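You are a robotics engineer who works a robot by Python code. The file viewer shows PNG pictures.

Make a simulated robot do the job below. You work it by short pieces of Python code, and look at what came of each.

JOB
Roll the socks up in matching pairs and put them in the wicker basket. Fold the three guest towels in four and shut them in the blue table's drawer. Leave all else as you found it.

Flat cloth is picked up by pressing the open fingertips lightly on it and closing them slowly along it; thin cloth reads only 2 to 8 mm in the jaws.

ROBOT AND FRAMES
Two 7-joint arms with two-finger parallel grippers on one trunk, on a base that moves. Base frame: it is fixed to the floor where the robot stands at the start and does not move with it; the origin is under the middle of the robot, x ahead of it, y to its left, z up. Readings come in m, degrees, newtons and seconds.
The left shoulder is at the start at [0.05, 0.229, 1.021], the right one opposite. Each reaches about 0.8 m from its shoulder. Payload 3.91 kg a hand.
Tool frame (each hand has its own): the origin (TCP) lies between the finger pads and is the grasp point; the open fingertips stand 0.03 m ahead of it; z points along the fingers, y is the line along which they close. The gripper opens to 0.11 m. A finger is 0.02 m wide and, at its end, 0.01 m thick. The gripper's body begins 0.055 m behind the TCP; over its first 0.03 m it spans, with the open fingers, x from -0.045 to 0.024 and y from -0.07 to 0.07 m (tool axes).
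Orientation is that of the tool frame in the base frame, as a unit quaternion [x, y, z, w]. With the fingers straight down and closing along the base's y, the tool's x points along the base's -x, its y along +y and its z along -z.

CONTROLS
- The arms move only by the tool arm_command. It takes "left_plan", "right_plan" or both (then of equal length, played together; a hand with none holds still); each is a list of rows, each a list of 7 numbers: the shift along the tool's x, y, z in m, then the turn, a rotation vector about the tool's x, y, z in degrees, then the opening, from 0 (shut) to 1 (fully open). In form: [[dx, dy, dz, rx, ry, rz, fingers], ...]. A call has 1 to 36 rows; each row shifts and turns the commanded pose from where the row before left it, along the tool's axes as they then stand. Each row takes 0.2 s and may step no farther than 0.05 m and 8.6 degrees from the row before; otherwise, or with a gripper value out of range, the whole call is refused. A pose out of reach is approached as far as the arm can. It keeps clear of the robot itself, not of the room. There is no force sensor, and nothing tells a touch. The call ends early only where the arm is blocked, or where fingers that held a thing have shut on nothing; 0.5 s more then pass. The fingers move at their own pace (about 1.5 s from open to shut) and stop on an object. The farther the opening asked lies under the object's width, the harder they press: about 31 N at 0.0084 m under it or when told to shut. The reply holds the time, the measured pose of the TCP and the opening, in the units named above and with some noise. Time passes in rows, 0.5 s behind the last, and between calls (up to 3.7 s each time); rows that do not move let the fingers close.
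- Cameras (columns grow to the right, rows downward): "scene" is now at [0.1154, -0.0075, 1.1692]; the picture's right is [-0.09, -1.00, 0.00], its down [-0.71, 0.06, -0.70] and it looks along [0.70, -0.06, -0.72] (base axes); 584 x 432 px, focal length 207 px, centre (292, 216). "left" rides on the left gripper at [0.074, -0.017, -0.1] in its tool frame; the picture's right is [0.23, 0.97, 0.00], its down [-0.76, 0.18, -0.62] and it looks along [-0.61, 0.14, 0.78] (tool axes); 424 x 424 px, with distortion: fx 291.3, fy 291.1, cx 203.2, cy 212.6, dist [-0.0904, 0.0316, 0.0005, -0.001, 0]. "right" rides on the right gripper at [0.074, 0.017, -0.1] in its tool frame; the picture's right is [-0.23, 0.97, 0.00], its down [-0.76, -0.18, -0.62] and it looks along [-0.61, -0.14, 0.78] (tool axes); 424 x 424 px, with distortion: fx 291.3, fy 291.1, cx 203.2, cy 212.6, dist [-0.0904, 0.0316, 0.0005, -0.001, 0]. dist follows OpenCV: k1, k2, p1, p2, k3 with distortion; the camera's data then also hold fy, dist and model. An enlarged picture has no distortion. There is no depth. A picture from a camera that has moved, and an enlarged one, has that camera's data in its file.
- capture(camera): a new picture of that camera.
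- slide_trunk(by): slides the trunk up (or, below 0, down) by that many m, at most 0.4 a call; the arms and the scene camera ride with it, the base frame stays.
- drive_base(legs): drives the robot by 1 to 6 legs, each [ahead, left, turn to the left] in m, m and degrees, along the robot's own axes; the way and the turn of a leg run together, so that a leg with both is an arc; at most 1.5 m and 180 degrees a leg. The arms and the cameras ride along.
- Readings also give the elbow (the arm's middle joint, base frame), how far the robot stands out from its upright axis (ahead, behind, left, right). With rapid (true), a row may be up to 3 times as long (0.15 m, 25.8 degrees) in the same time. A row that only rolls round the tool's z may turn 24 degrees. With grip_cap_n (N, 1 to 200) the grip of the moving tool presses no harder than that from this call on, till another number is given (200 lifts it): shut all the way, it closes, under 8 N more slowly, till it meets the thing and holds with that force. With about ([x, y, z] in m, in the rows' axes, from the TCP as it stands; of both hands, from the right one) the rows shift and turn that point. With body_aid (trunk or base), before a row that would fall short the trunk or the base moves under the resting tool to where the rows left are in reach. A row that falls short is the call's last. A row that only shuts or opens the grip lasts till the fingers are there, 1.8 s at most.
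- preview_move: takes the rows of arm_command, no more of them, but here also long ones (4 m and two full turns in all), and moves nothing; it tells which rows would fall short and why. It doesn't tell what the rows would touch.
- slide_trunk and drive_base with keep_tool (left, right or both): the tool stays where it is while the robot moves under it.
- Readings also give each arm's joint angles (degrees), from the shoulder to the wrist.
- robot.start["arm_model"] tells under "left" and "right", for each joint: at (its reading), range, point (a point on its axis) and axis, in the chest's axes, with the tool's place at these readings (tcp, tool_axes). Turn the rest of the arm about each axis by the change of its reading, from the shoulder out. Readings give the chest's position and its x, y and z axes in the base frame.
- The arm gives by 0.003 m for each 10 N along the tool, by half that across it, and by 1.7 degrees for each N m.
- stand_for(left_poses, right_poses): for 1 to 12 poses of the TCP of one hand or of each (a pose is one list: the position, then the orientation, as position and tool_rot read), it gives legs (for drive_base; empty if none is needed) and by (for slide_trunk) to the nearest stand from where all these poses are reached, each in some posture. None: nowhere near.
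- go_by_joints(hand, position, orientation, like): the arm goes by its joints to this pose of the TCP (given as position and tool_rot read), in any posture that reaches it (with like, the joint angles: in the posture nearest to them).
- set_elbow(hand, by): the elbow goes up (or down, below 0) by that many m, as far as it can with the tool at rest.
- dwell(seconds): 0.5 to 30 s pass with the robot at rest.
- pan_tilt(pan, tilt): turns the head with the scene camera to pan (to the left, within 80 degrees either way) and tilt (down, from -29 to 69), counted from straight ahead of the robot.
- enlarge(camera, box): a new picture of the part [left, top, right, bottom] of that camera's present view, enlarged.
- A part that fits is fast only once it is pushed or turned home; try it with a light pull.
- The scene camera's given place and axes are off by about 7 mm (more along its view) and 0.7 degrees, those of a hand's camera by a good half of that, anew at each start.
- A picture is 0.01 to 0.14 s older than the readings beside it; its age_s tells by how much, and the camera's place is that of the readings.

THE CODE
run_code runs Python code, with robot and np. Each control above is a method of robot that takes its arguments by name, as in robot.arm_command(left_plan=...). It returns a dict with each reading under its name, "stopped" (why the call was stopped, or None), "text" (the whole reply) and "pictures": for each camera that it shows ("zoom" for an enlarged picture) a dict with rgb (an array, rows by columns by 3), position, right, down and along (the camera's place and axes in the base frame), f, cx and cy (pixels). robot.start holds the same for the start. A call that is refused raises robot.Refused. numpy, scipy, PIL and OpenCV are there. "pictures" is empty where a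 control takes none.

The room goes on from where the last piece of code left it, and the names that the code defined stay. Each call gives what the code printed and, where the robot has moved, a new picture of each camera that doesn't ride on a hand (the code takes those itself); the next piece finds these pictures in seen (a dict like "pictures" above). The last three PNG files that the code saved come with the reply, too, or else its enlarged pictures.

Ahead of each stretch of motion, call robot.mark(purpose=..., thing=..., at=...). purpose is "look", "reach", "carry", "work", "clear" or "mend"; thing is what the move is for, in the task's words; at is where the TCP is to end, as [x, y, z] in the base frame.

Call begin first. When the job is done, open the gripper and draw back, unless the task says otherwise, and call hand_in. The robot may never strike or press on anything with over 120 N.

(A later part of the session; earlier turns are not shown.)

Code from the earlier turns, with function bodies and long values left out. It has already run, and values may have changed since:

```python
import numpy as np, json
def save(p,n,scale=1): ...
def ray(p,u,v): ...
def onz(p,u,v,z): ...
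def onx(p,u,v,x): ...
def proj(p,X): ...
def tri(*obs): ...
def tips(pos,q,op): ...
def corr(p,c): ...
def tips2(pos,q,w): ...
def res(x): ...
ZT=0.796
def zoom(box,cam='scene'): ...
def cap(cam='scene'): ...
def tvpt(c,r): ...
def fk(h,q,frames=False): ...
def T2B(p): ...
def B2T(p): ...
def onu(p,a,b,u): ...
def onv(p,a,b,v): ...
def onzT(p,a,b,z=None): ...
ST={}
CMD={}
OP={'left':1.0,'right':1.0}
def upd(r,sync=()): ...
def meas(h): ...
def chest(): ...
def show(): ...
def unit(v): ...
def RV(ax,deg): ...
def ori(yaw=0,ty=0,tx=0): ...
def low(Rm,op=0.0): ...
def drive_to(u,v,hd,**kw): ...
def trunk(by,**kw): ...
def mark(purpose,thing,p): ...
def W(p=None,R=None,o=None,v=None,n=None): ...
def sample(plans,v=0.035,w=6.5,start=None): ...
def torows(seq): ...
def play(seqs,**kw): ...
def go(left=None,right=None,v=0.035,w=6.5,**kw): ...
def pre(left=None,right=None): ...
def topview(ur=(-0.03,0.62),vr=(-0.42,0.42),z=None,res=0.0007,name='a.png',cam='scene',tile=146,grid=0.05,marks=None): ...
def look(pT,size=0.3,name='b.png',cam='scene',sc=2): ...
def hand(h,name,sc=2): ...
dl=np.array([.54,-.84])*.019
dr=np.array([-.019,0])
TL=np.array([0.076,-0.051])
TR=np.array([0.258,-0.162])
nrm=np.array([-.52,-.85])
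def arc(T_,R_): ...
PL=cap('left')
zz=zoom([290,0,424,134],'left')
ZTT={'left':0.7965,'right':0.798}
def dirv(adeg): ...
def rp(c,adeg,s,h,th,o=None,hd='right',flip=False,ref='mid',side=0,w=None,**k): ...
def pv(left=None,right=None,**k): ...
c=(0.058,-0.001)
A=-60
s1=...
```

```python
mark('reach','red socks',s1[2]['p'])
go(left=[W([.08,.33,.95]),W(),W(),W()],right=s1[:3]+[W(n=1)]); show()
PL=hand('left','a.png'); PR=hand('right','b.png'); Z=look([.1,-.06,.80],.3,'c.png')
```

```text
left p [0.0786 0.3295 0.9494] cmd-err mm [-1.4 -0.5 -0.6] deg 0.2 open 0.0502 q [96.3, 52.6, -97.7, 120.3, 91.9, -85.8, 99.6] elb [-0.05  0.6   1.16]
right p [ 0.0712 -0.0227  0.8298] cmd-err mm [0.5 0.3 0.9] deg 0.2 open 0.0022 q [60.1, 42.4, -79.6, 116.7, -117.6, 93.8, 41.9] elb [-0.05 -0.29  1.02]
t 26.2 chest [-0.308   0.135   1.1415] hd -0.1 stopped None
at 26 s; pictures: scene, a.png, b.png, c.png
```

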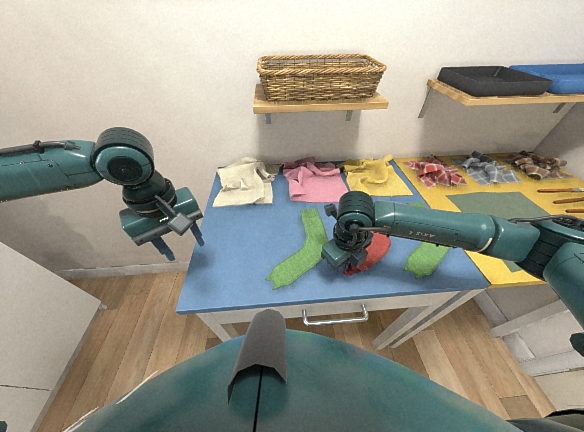

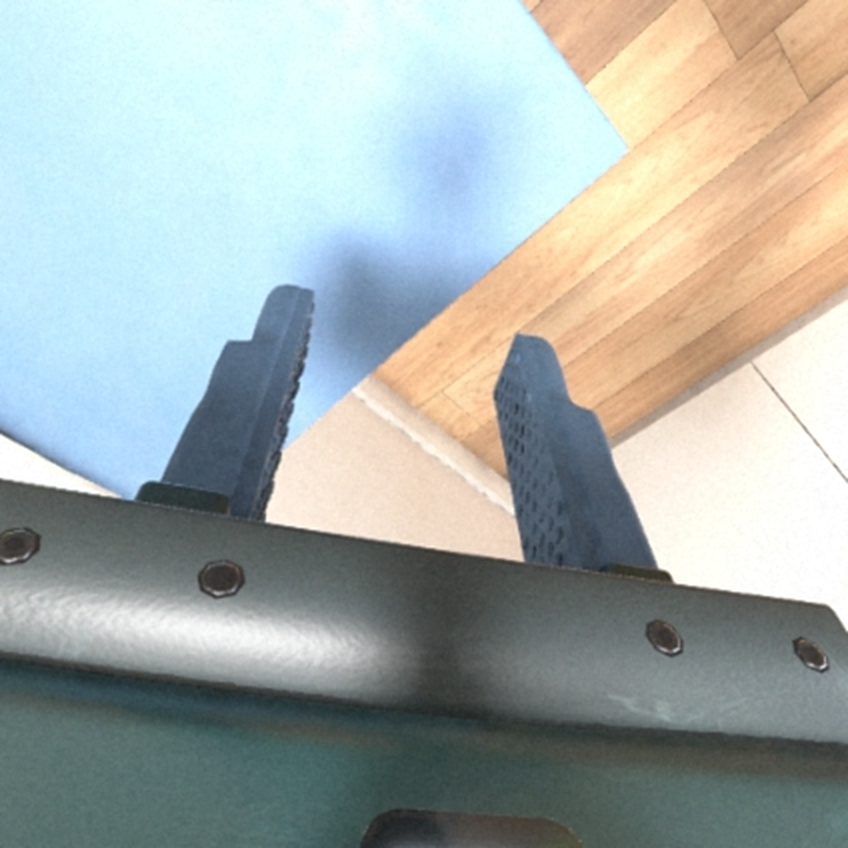

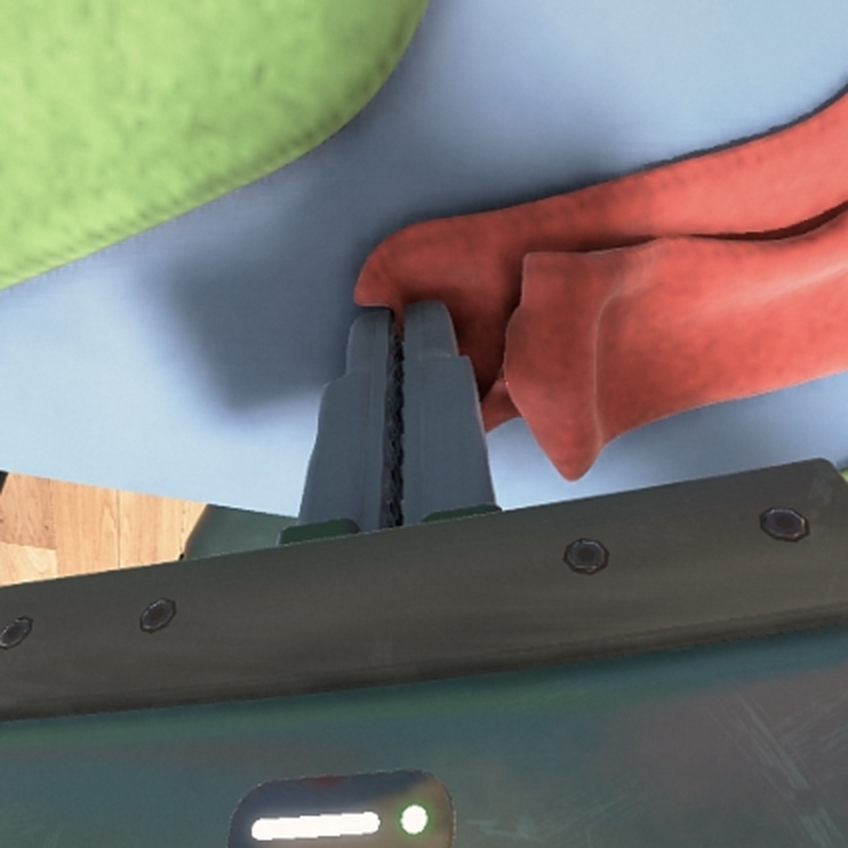

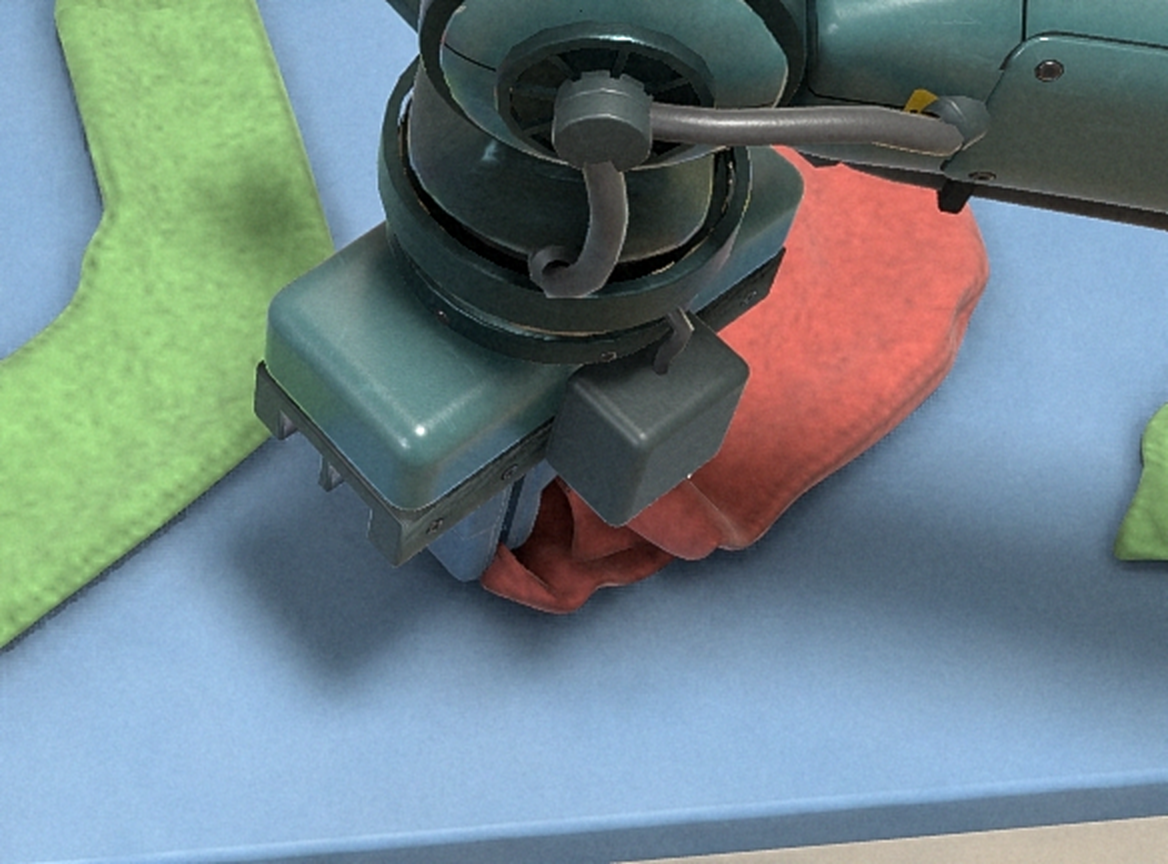

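```python
mark('work','red socks',s1[5]['p'])
go(right=[rp(c,A,.04,.032,12),rp(c,A,.075,.044,38),rp(c,A,.102,.024,52)],v=.025); show()
PR=hand('right','b.png'); Z=look([.1,-.08,.80],.25,'c.png')
```

```text
left p [0.0788 0.3294 0.9494] cmd-err mm [-1.2 -0.6 -0.6] deg 0.2 open 0.0502 q [96.3, 52.6, -97.7, 120.4, 91.9, -85.8, 99.7] elb [-0.05  0.6   1.16]
right p [ 0.1207 -0.1096  0.8408] cmd-err mm [-0.1  0.2  0.3] deg 0.5 open 0.0022 q [49.9, 50.0, -60.2, 74.2, -61.9, 92.5, -13.9] elb [-0.09 -0.32  1.01]
t 28.6 chest [-0.3079  0.1349  1.1415] hd -0.1 stopped None
at 29 s; pictures: scene, b.png, c.png
```

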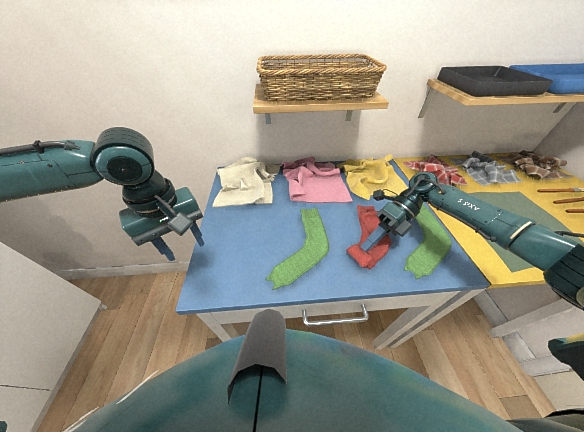

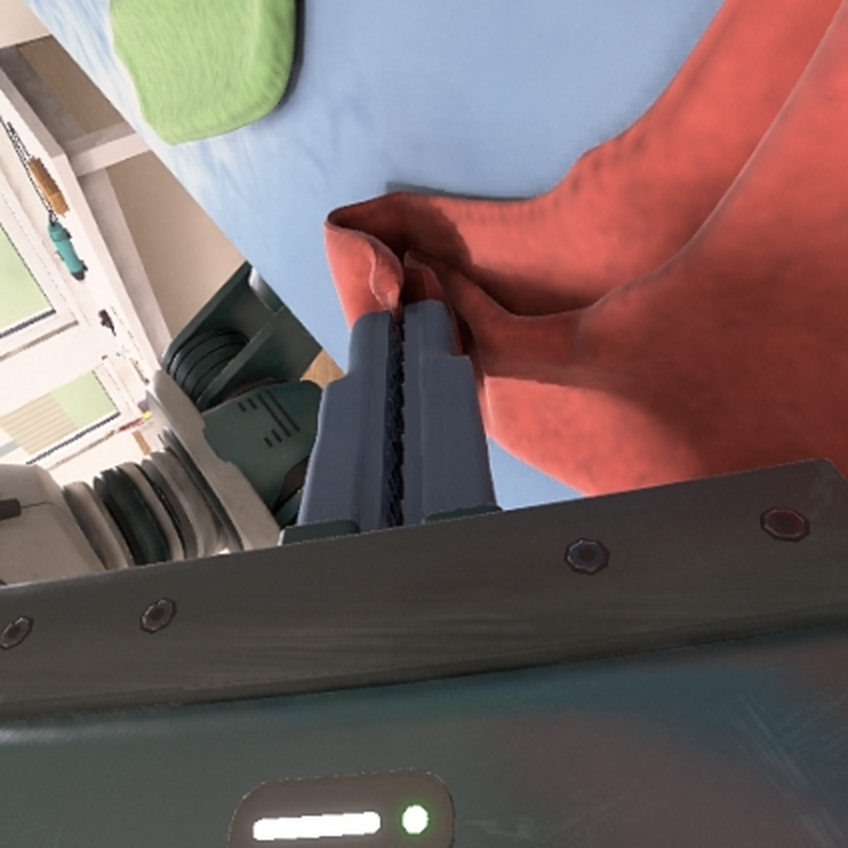

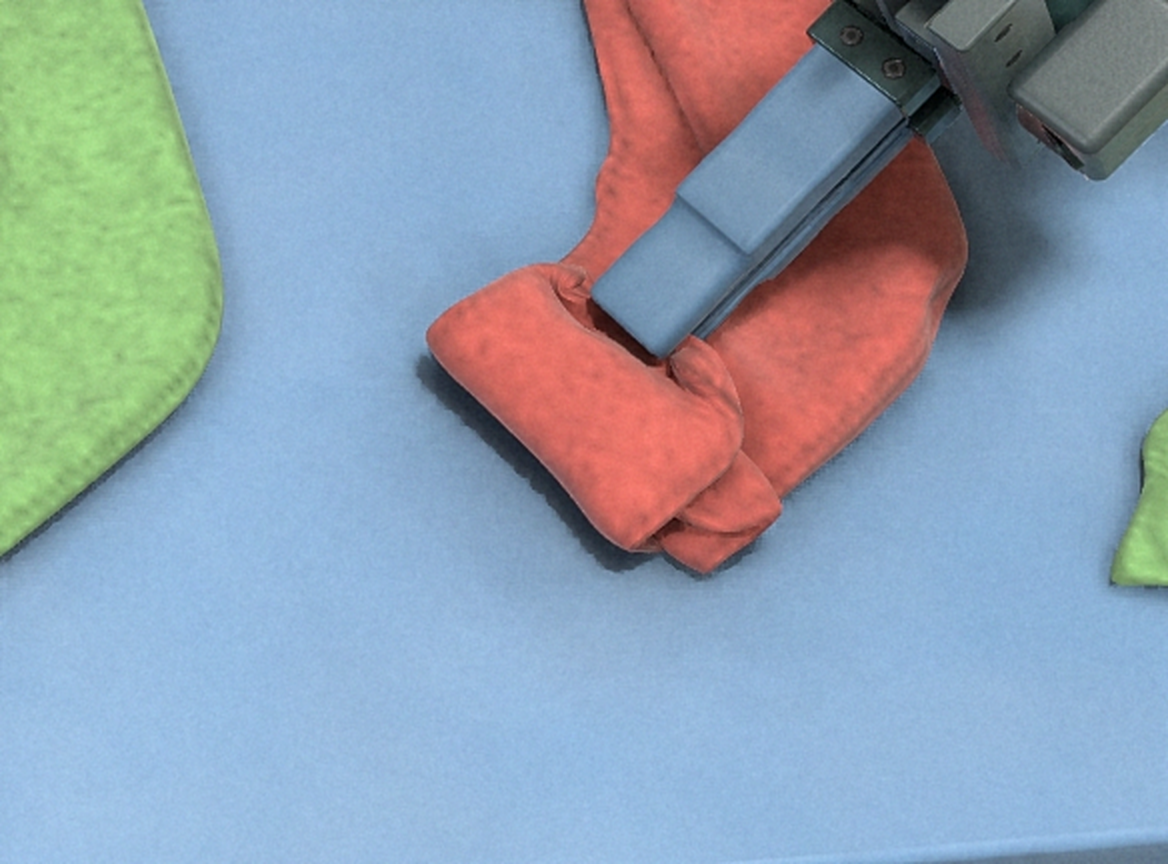

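```python
go(right=[rp(c,A,.113,.018,51,v=.015),rp(c,A,.114,.021,50,.016,n=2),rp(c,A,.135,.045,44,.024),rp(c,A,.095,.068,5,.045),rp(c,A,.065,.06,-25,.05)],v=.03); show()
PR=hand('right','b.png'); Z=look([.1,-.08,.80],.25,'c.png')
```

```text
left p [0.0789 0.3294 0.9491] cmd-err mm [-1.1 -0.6 -0.9] deg 0.2 open 0.0502 q [96.4, 52.6, -97.6, 120.3, 92.0, -85.9, 99.6] elb [-0.05  0.6   1.16]
right p [ 0.0842 -0.0463  0.8849] cmd-err mm [ 0.1 -0.  -0.3] deg 0.4 open 0.0484 q [76.0, 38.6, -91.6, 121.4, -120.4, 106.7, 51.2] elb [-0.01 -0.27  1.08]
t 32.3 chest [-0.3076  0.135   1.1402] hd -0.1 stopped None
at 32 s; pictures: scene, b.png, c.png
```

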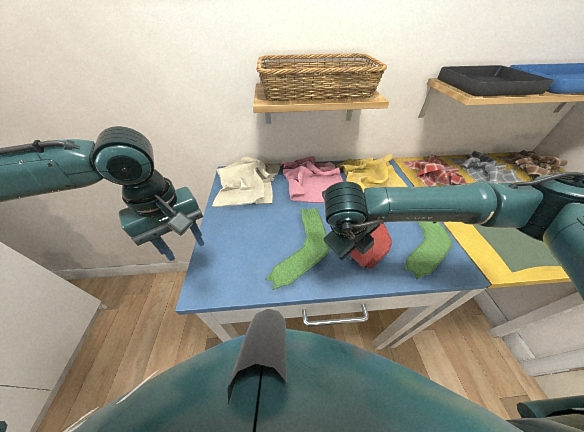

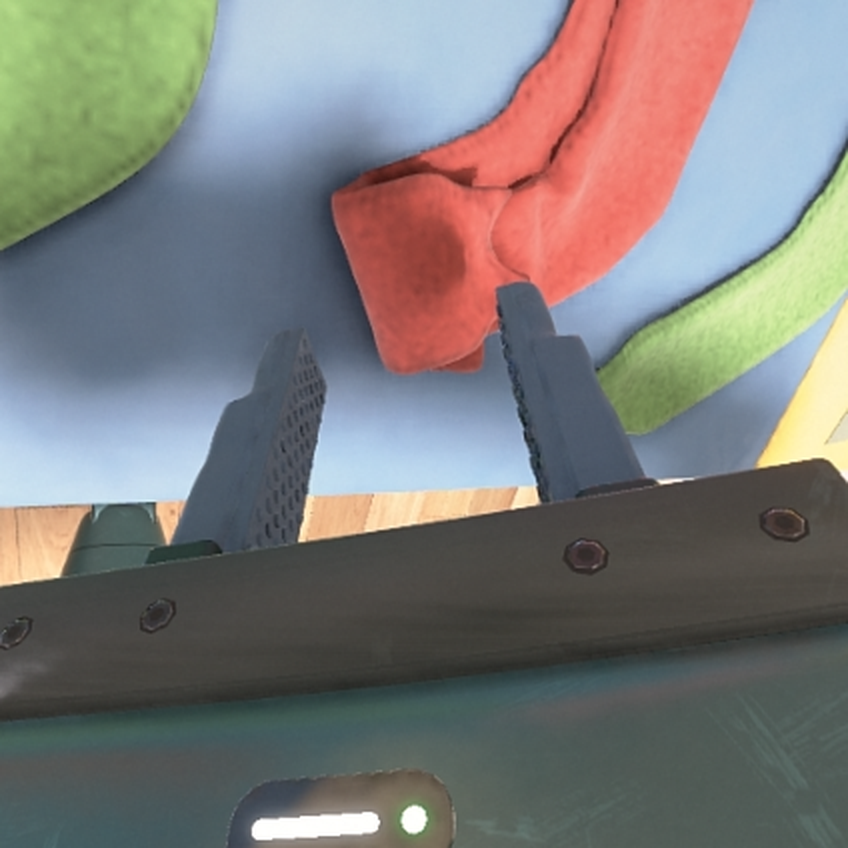

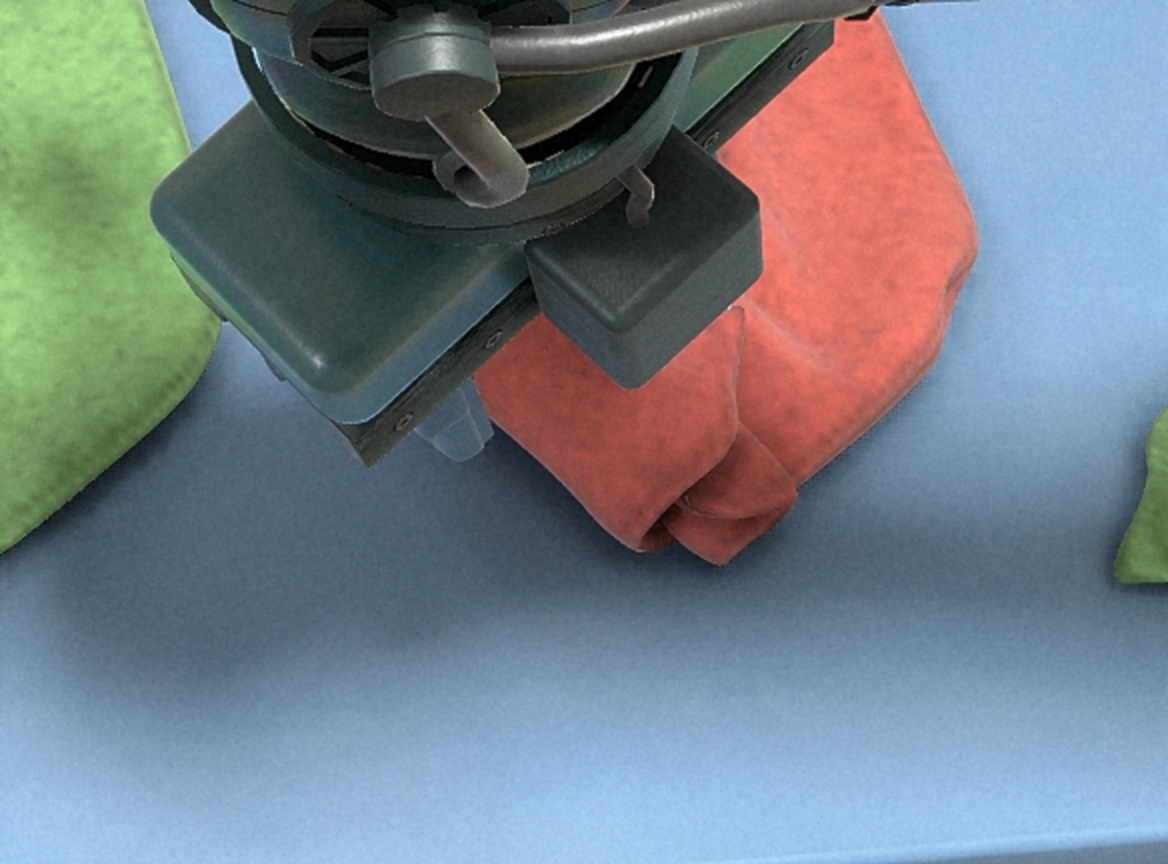

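```python
def px(P,pts,z,c=None,A=None,sc=2):
    for a,b in pts:
        X=onzT(P,a/sc,b/sc,z); e=''
        if c is not None: d=X-np.r_[c[0],c[1],0]; e='s %.3f side %.3f'%(d@dirv(A),d@dirv(A+90))
        print((a,b),np.round(X,3),e)
px(PR,[(332,195),(392,370),(495,230),(435,175),(480,370)],ZT+.015,c,A)
px(PR,[(668,205),(550,165),(510,100),(750,0),(575,0)],ZT+.005,c,A)
print(B2T(tri((Z,610/2,535/2),(PR,392/2,370/2))[0]))
```

```text
(332, 195) [ 0.117 -0.045  0.811] s 0.068 side 0.029
(392, 370) [ 0.063 -0.079  0.811] s 0.070 side -0.035
(495, 230) [ 0.117 -0.105  0.811] s 0.120 side -0.000
(435, 175) [ 0.13  -0.077  0.811] s 0.101 side 0.024
(480, 370) [ 0.065 -0.117  0.811] s 0.104 side -0.052
(668, 205) [ 0.143 -0.193  0.801] s 0.209 side -0.023
(550, 165) [ 0.143 -0.127  0.801] s 0.151 side 0.011
(510, 100) [ 0.158 -0.102  0.801] s 0.138 side 0.036
(750, 0) [ 0.22  -0.194  0.801] s 0.248 side 0.044
(575, 0) [ 0.193 -0.116  0.801] s 0.167 side 0.059
[ 0.0653 -0.0727  0.8171]
at 32 s; pictures: none, as the robot has not moved
```

```python
th=-38; sd=-.008
s2=[rp(c,A,.05,.02,th,.064,ref='rear',side=sd),rp(c,A,.06,.004,th,.064,ref='rear',side=sd,v=.015),rp(c,A,.099,.004,th,.012,ref='rear',side=sd,n=6)]
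s2b=[rp(c,A+6,.11,.032,-8,side=-.014),rp(c,A+15,.122,.038,30,side=-.035),rp(c,A+20,.125,.024,52,side=-.047)]
print([w['p'] for w in s2+s2b])
if pv(right=s2+s2b):
    mark('work','red socks',s2[-1]['p'])
    go(right=s2+[W(o=0,n=2)],grip_cap_n=12); show()
    PR=hand('right','b.png'); Z=look([.1,-.08,.80],.25,'c.png')
```

```text
[array([ 0.0794, -0.0541,  0.8613]), array([ 0.0844, -0.0628,  0.8453]), array([ 0.0937, -0.0788,  0.8293]), array([ 0.1089, -0.0948,  0.8597]), array([ 0.1301, -0.1226,  0.862 ]), array([ 0.1417, -0.1325,  0.8405])]
25 rows: every row is in reach
left p [0.0786 0.3296 0.9496] cmd-err mm [-1.4 -0.4 -0.4] deg 0.2 open 0.0502 q [96.3, 52.6, -97.7, 120.3, 91.9, -85.8, 99.6] elb [-0.05  0.6   1.16]
right p [ 0.0939 -0.0789  0.8305] cmd-err mm [ 0.2 -0.   1.2] deg 0.4 open 0.0073 q [84.2, 33.2, -116.2, 116.7, -128.3, 99.7, 60.9] elb [ 0.01 -0.25  1.1 ]
t 36.7 chest [-0.308   0.1352  1.1414] hd -0.1 stopped None
at 37 s; pictures: scene, b.png, c.png
```

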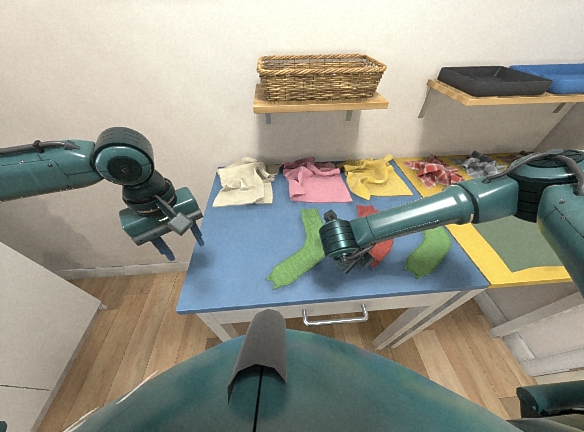

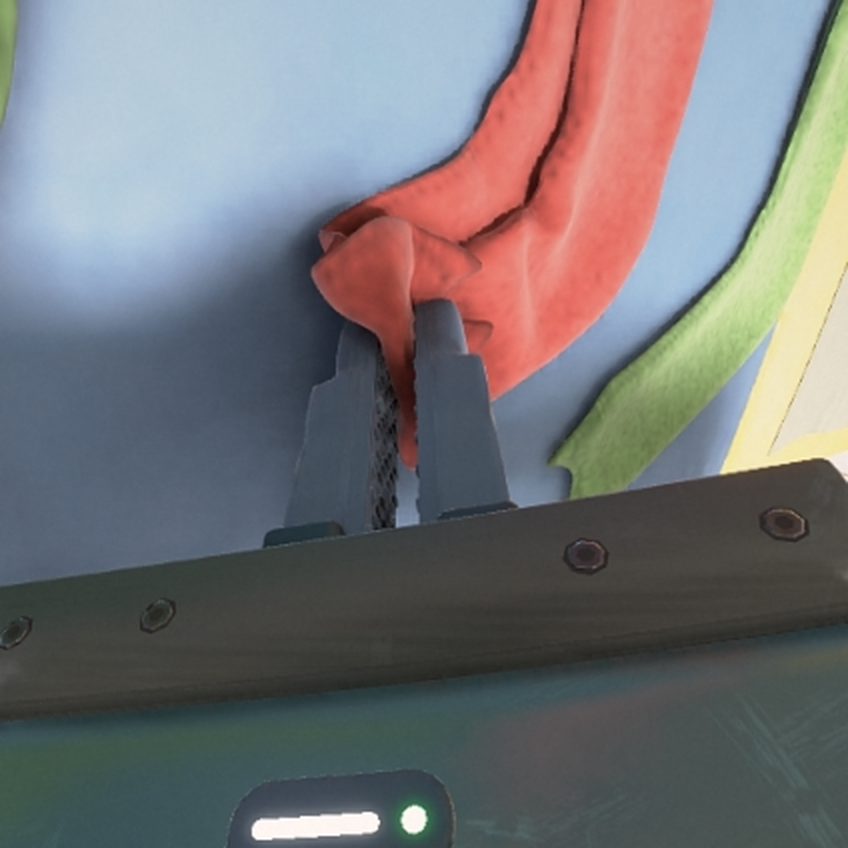

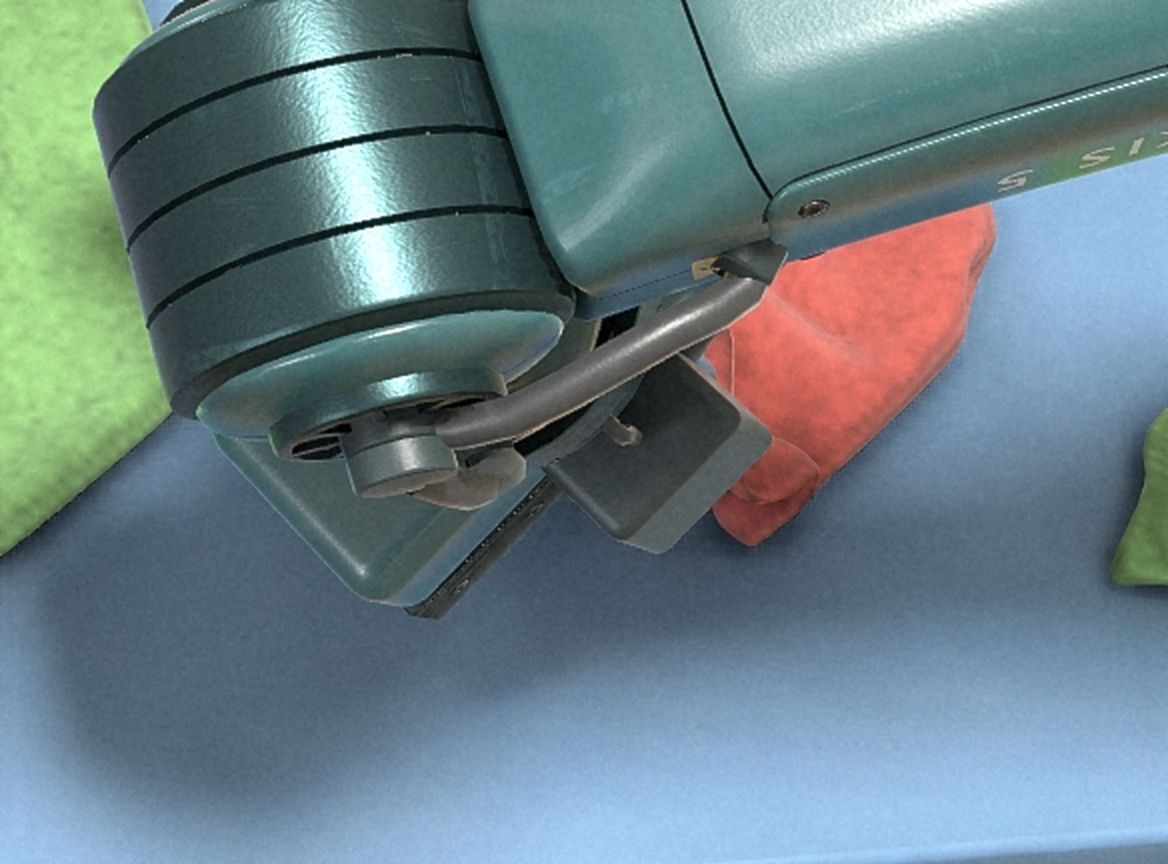

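```python
print(CMD['right'][0],OP)
s2b=[rp((.107,-.096),-55,0,.032,-8),rp((.118,-.113),-46,0,.04,28),rp((.126,-.124),-38,0,.024,52)]
go(right=s2b,v=.025); show()
PR=hand('right','b.png'); Z=look([.13,-.12,.80],.25,'c.png')
```

```text
[ 0.0937 -0.0788  0.8293] {'left': 0.4545454545454546, 'right': 0.0}
left p [0.0786 0.3296 0.9495] cmd-err mm [-1.4 -0.4 -0.5] deg 0.2 open 0.0502 q [96.5, 52.6, -97.6, 120.4, 92.1, -86.0, 99.6] elb [-0.05  0.6   1.16]
right p [ 0.1451 -0.1386  0.8402] cmd-err mm [ 0.5 -0.  -0.3] deg 0.1 open 0.0066 q [73.5, 38.7, -96.3, 50.7, -50.7, 104.0, -41.9] elb [-0.01 -0.27  1.06]
t 40.4 chest [-0.308   0.1349  1.1397] hd -0.1 stopped None
at 41 s; pictures: scene, b.png, c.png
```

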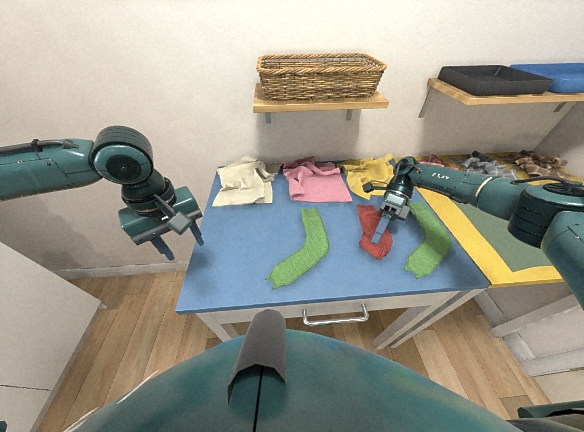

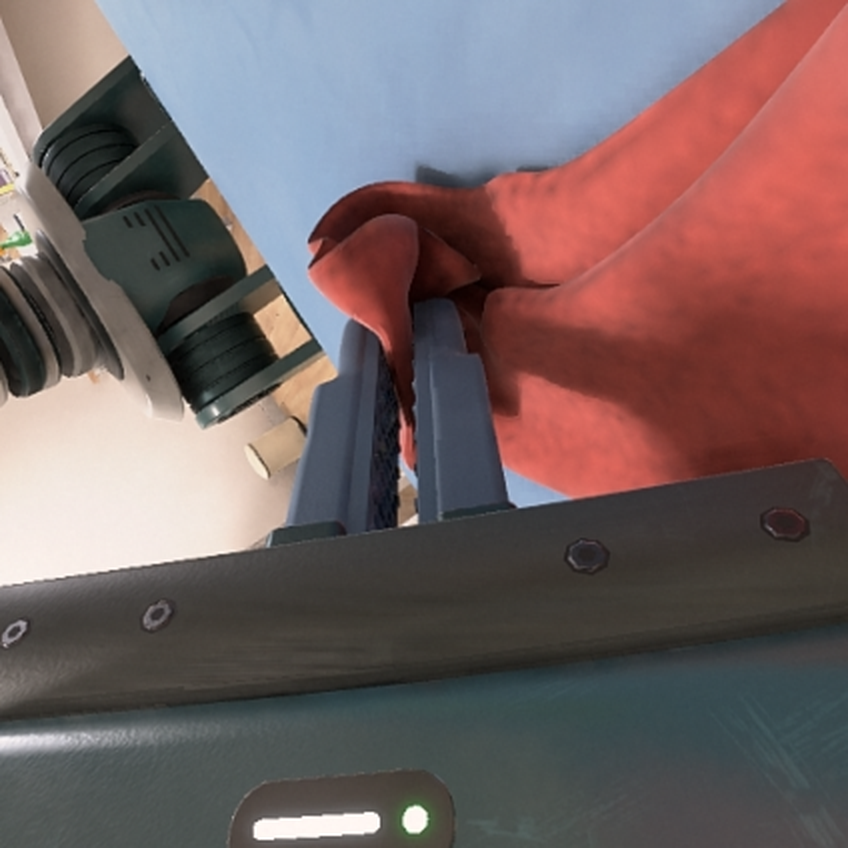

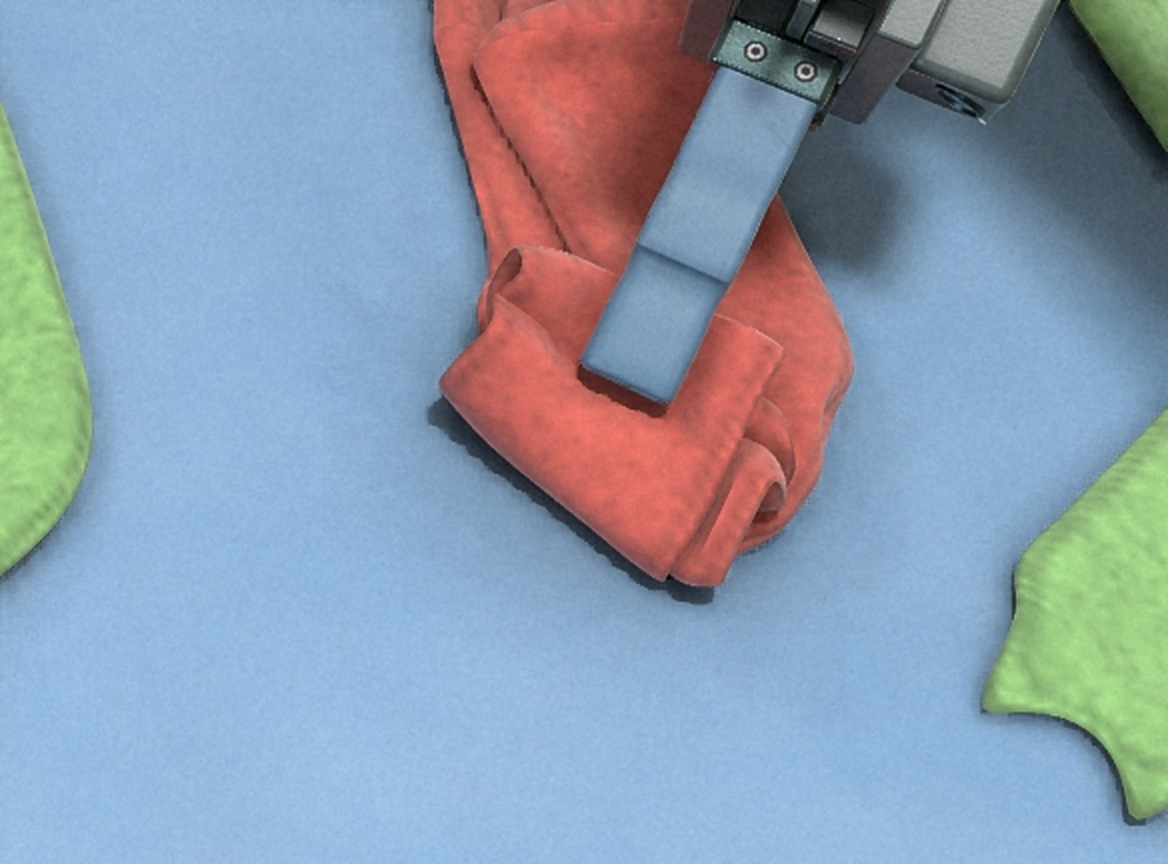

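```python
c=(.126,-.124); A=-38
go(right=[rp(c,A,.001,.027,51,.02,n=2),rp(c,A,.04,.045,50,.026),rp(c,-34,.025,.075,10,.05),rp(c,-30,-.005,.065,-25,.06)],v=.03); show()
PR=hand('right','b.png'); Z=look([.13,-.12,.80],.25,'c.png')
```

```text
left p [0.0787 0.3296 0.9494] cmd-err mm [-1.3 -0.4 -0.6] deg 0.2 open 0.0502 q [96.6, 52.6, -97.5, 120.4, 92.3, -86.1, 99.6] elb [-0.05  0.6   1.16]
right p [ 0.1108 -0.1151  0.8896] cmd-err mm [ 0.2  0.1 -0.6] deg 0.2 open 0.0596 q [92.9, 56.5, -109.7, 126.7, -123.9, 81.1, 16.1] elb [-0.07 -0.34  1.14]
t 44.6 chest [-0.3076  0.1348  1.1387] hd -0.1 stopped None
at 45 s; pictures: scene, b.png, c.png
```

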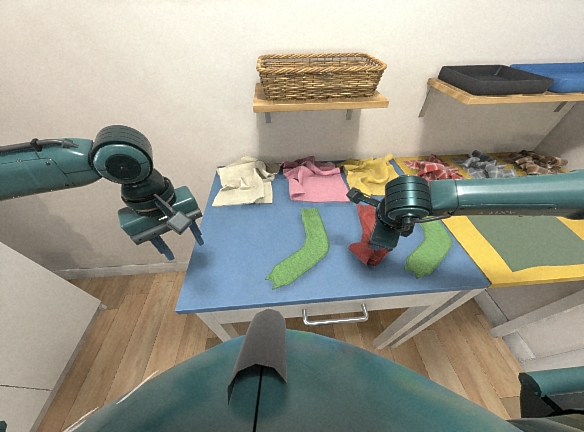

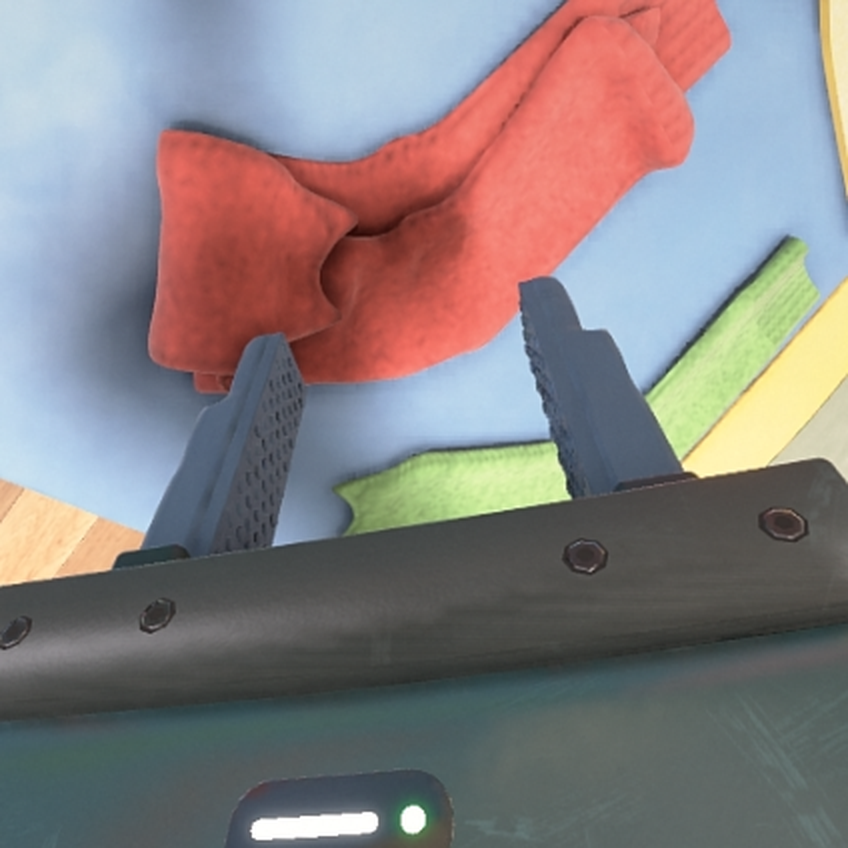

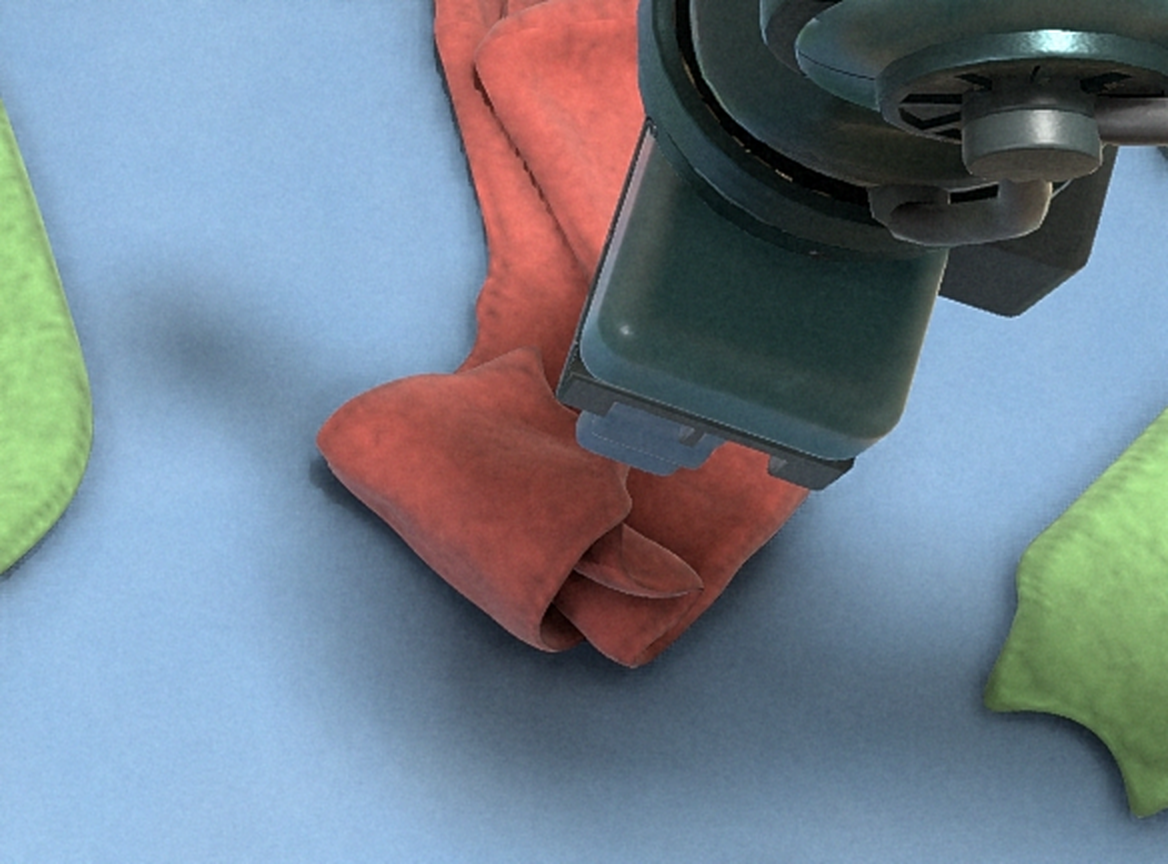

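```python
c=(0.058,-0.001); A=-60
px(PR,[(162,132),(152,355),(325,270),(195,390)],ZT+.017,c,A)
px(PR,[(430,135),(480,348),(600,15),(690,150),(730,40)],ZT+.005,c,A)
A=-56; c=(.092,-.060)
th=-38
s2=[rp(c,A,-.018,.03,th,.064,ref='rear'),rp(c,A,-.008,.004,th,.064,ref='rear',v=.015),rp(c,A,.032,.004,th,.012,ref='rear',n=6),W(o=0,n=2)]
s2b=[rp((.112,-.098),-52,0,.036,-8),rp((.132,-.122),-42,0,.046,26),rp((.150,-.139),-32,0,.022,50)]
if pv(right=s2+s2b):
    mark('mend','red socks',s2b[-1]['p'])
    go(right=s2); print(ST['right_opening']); PR=hand('right','a.png')
    if ST['right_opening']>.005:
        go(right=s2b,v=.025); show()
        PR=hand('right','b.png'); Z=look([.15,-.12,.80],.25,'c.png')
```

```text
(162, 132) [ 0.121 -0.053  0.813] s 0.077 side 0.029
(152, 355) [ 0.068 -0.086  0.813] s 0.079 side -0.034
(325, 270) [ 0.121 -0.112  0.813] s 0.128 side -0.001
(195, 390) [ 0.065 -0.104  0.813] s 0.092 side -0.046
(430, 135) [ 0.177 -0.116  0.801] s 0.159 side 0.045
(480, 348) [ 0.137 -0.192  0.801] s 0.205 side -0.027
(600, 15) [ 0.248 -0.135  0.801] s 0.211 side 0.098
(690, 150) [ 0.258 -0.207  0.801] s 0.279 side 0.070
(730, 40) [ 0.293 -0.185  0.801] s 0.277 side 0.111
30 rows: every row is in reach
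0.0068
left p [0.0787 0.3296 0.9494] cmd-err mm [-1.3 -0.4 -0.6] deg 0.2 open 0.0502 q [96.5, 52.6, -97.6, 120.4, 92.2, -86.0, 99.6] elb [-0.05  0.6   1.16]
right p [ 0.1701 -0.1518  0.8391] cmd-err mm [ 0.6 -0.6 -0.2] deg 0.3 open 0.0064 q [74.8, 29.6, -99.0, 34.1, -54.5, 110.9, -53.7] elb [ 0.01 -0.23  1.06]
t 53.5 chest [-0.3078  0.1349  1.1393] hd -0.1 stopped None
at 54 s; pictures: scene, a.png, b.png, c.png
```

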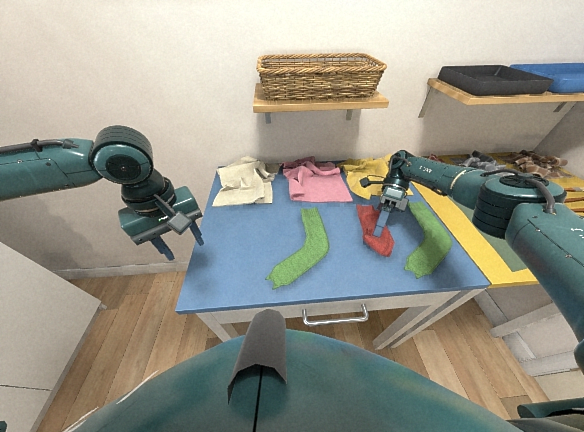

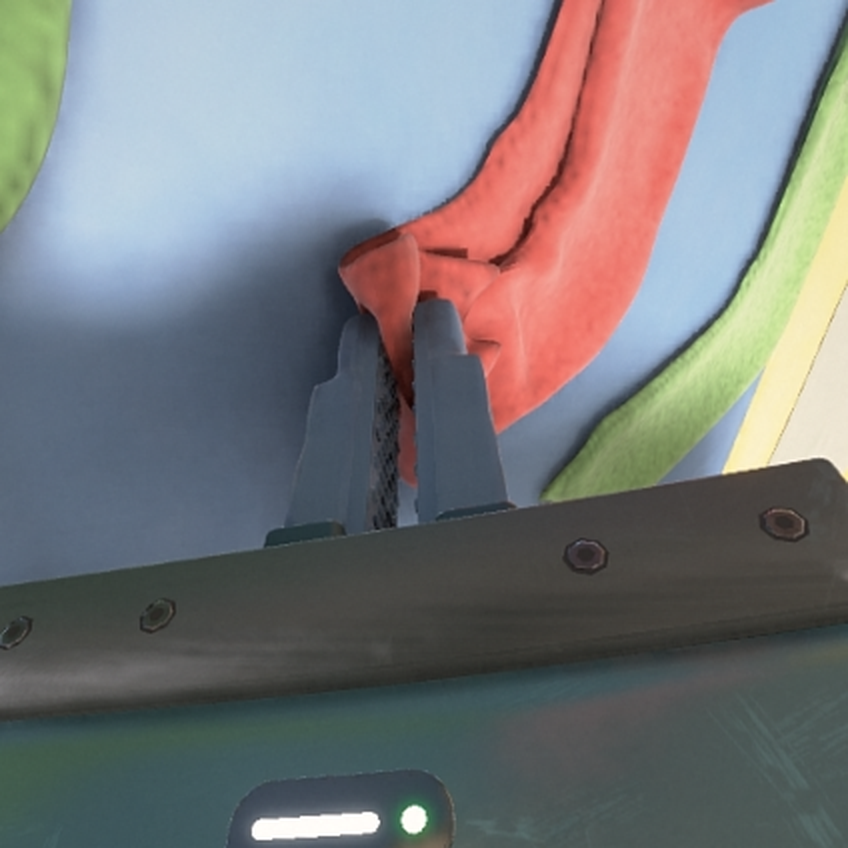

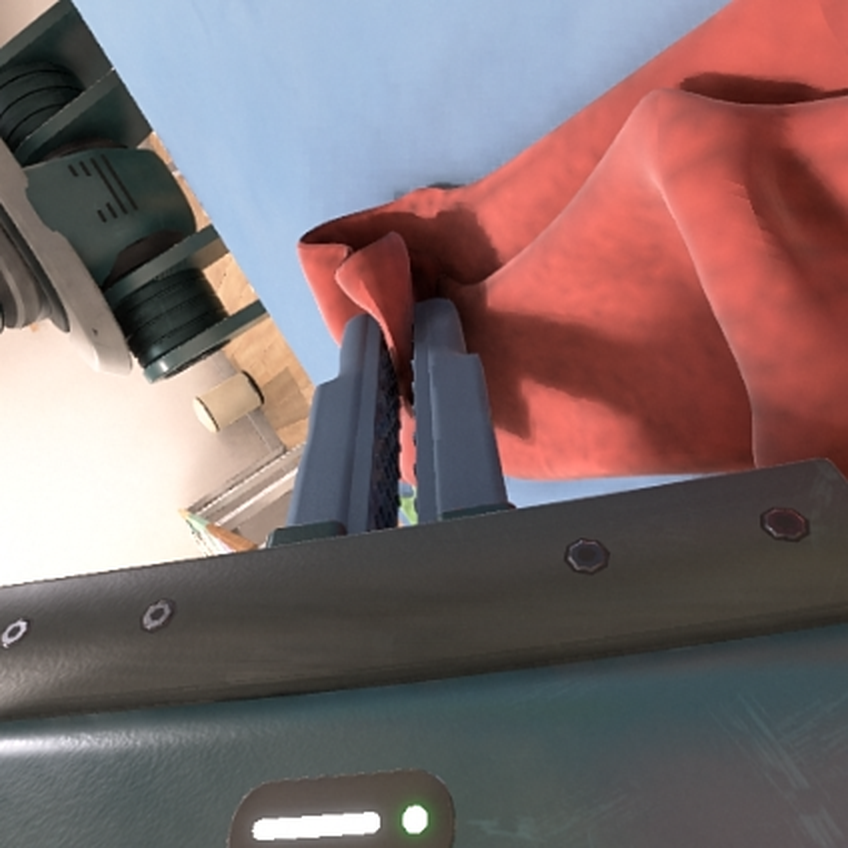

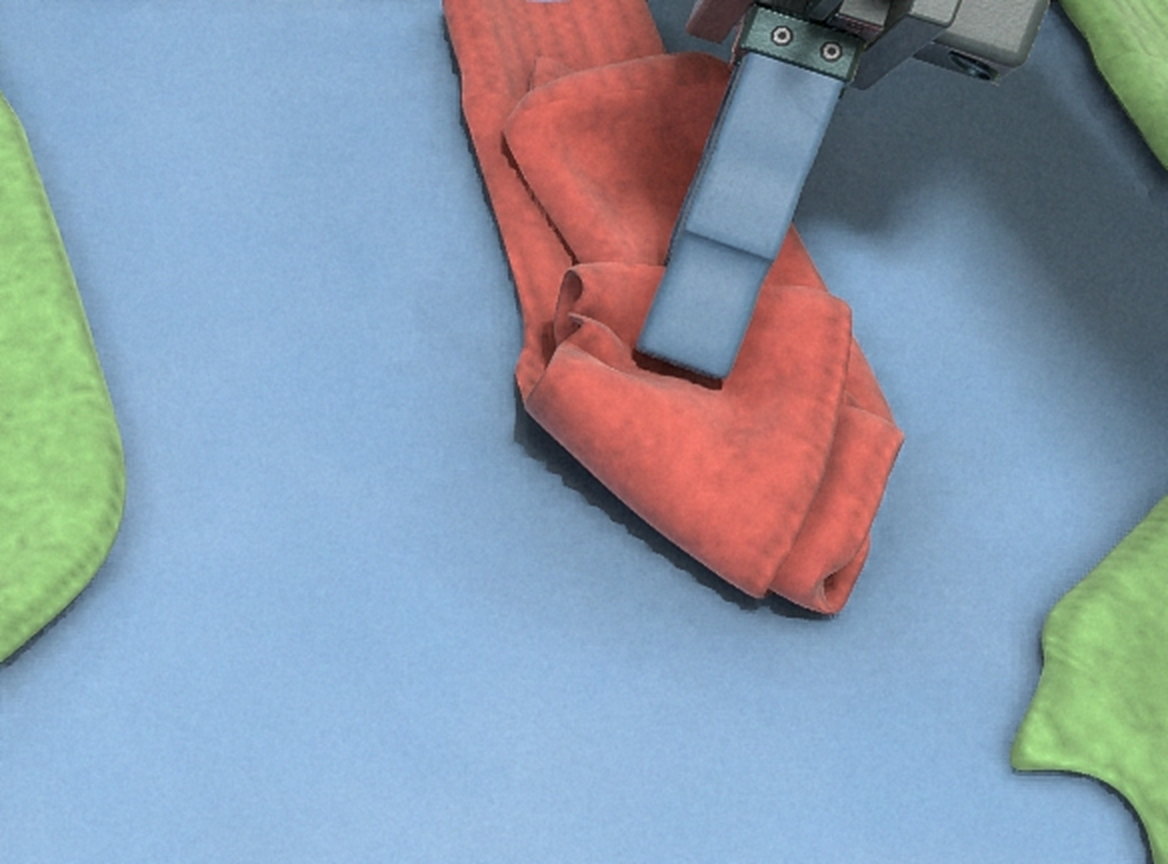

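```python
c=(.150,-.139); A=-32
w=[rp(c,A,.002,.025,50,.02,n=2),rp(c,A,.028,.027,45,.02),rp(c,A,.052,.036,34,.02)]
if pv(right=w):
    go(right=w,v=.02); show()
    PR=hand('right','b.png'); Z=look([.15,-.12,.80],.25,'c.png')
```

```text
6 rows: every row is in reach
left p [0.0787 0.3296 0.9494] cmd-err mm [-1.3 -0.4 -0.6] deg 0.2 open 0.0502 q [96.5, 52.6, -97.6, 120.4, 92.2, -86.0, 99.6] elb [-0.05  0.6   1.16]
right p [ 0.2093 -0.1756  0.8586] cmd-err mm [ 1.  -0.2 -0.3] deg 0.3 open 0.0196 q [81.2, 32.5, -100.9, 39.3, -61.8, 101.8, -52.4] elb [ 0.01 -0.24  1.09]
t 56.0 chest [-0.3078  0.1349  1.1393] hd -0.1 stopped None
at 56 s; pictures: scene, b.png, c.png
```

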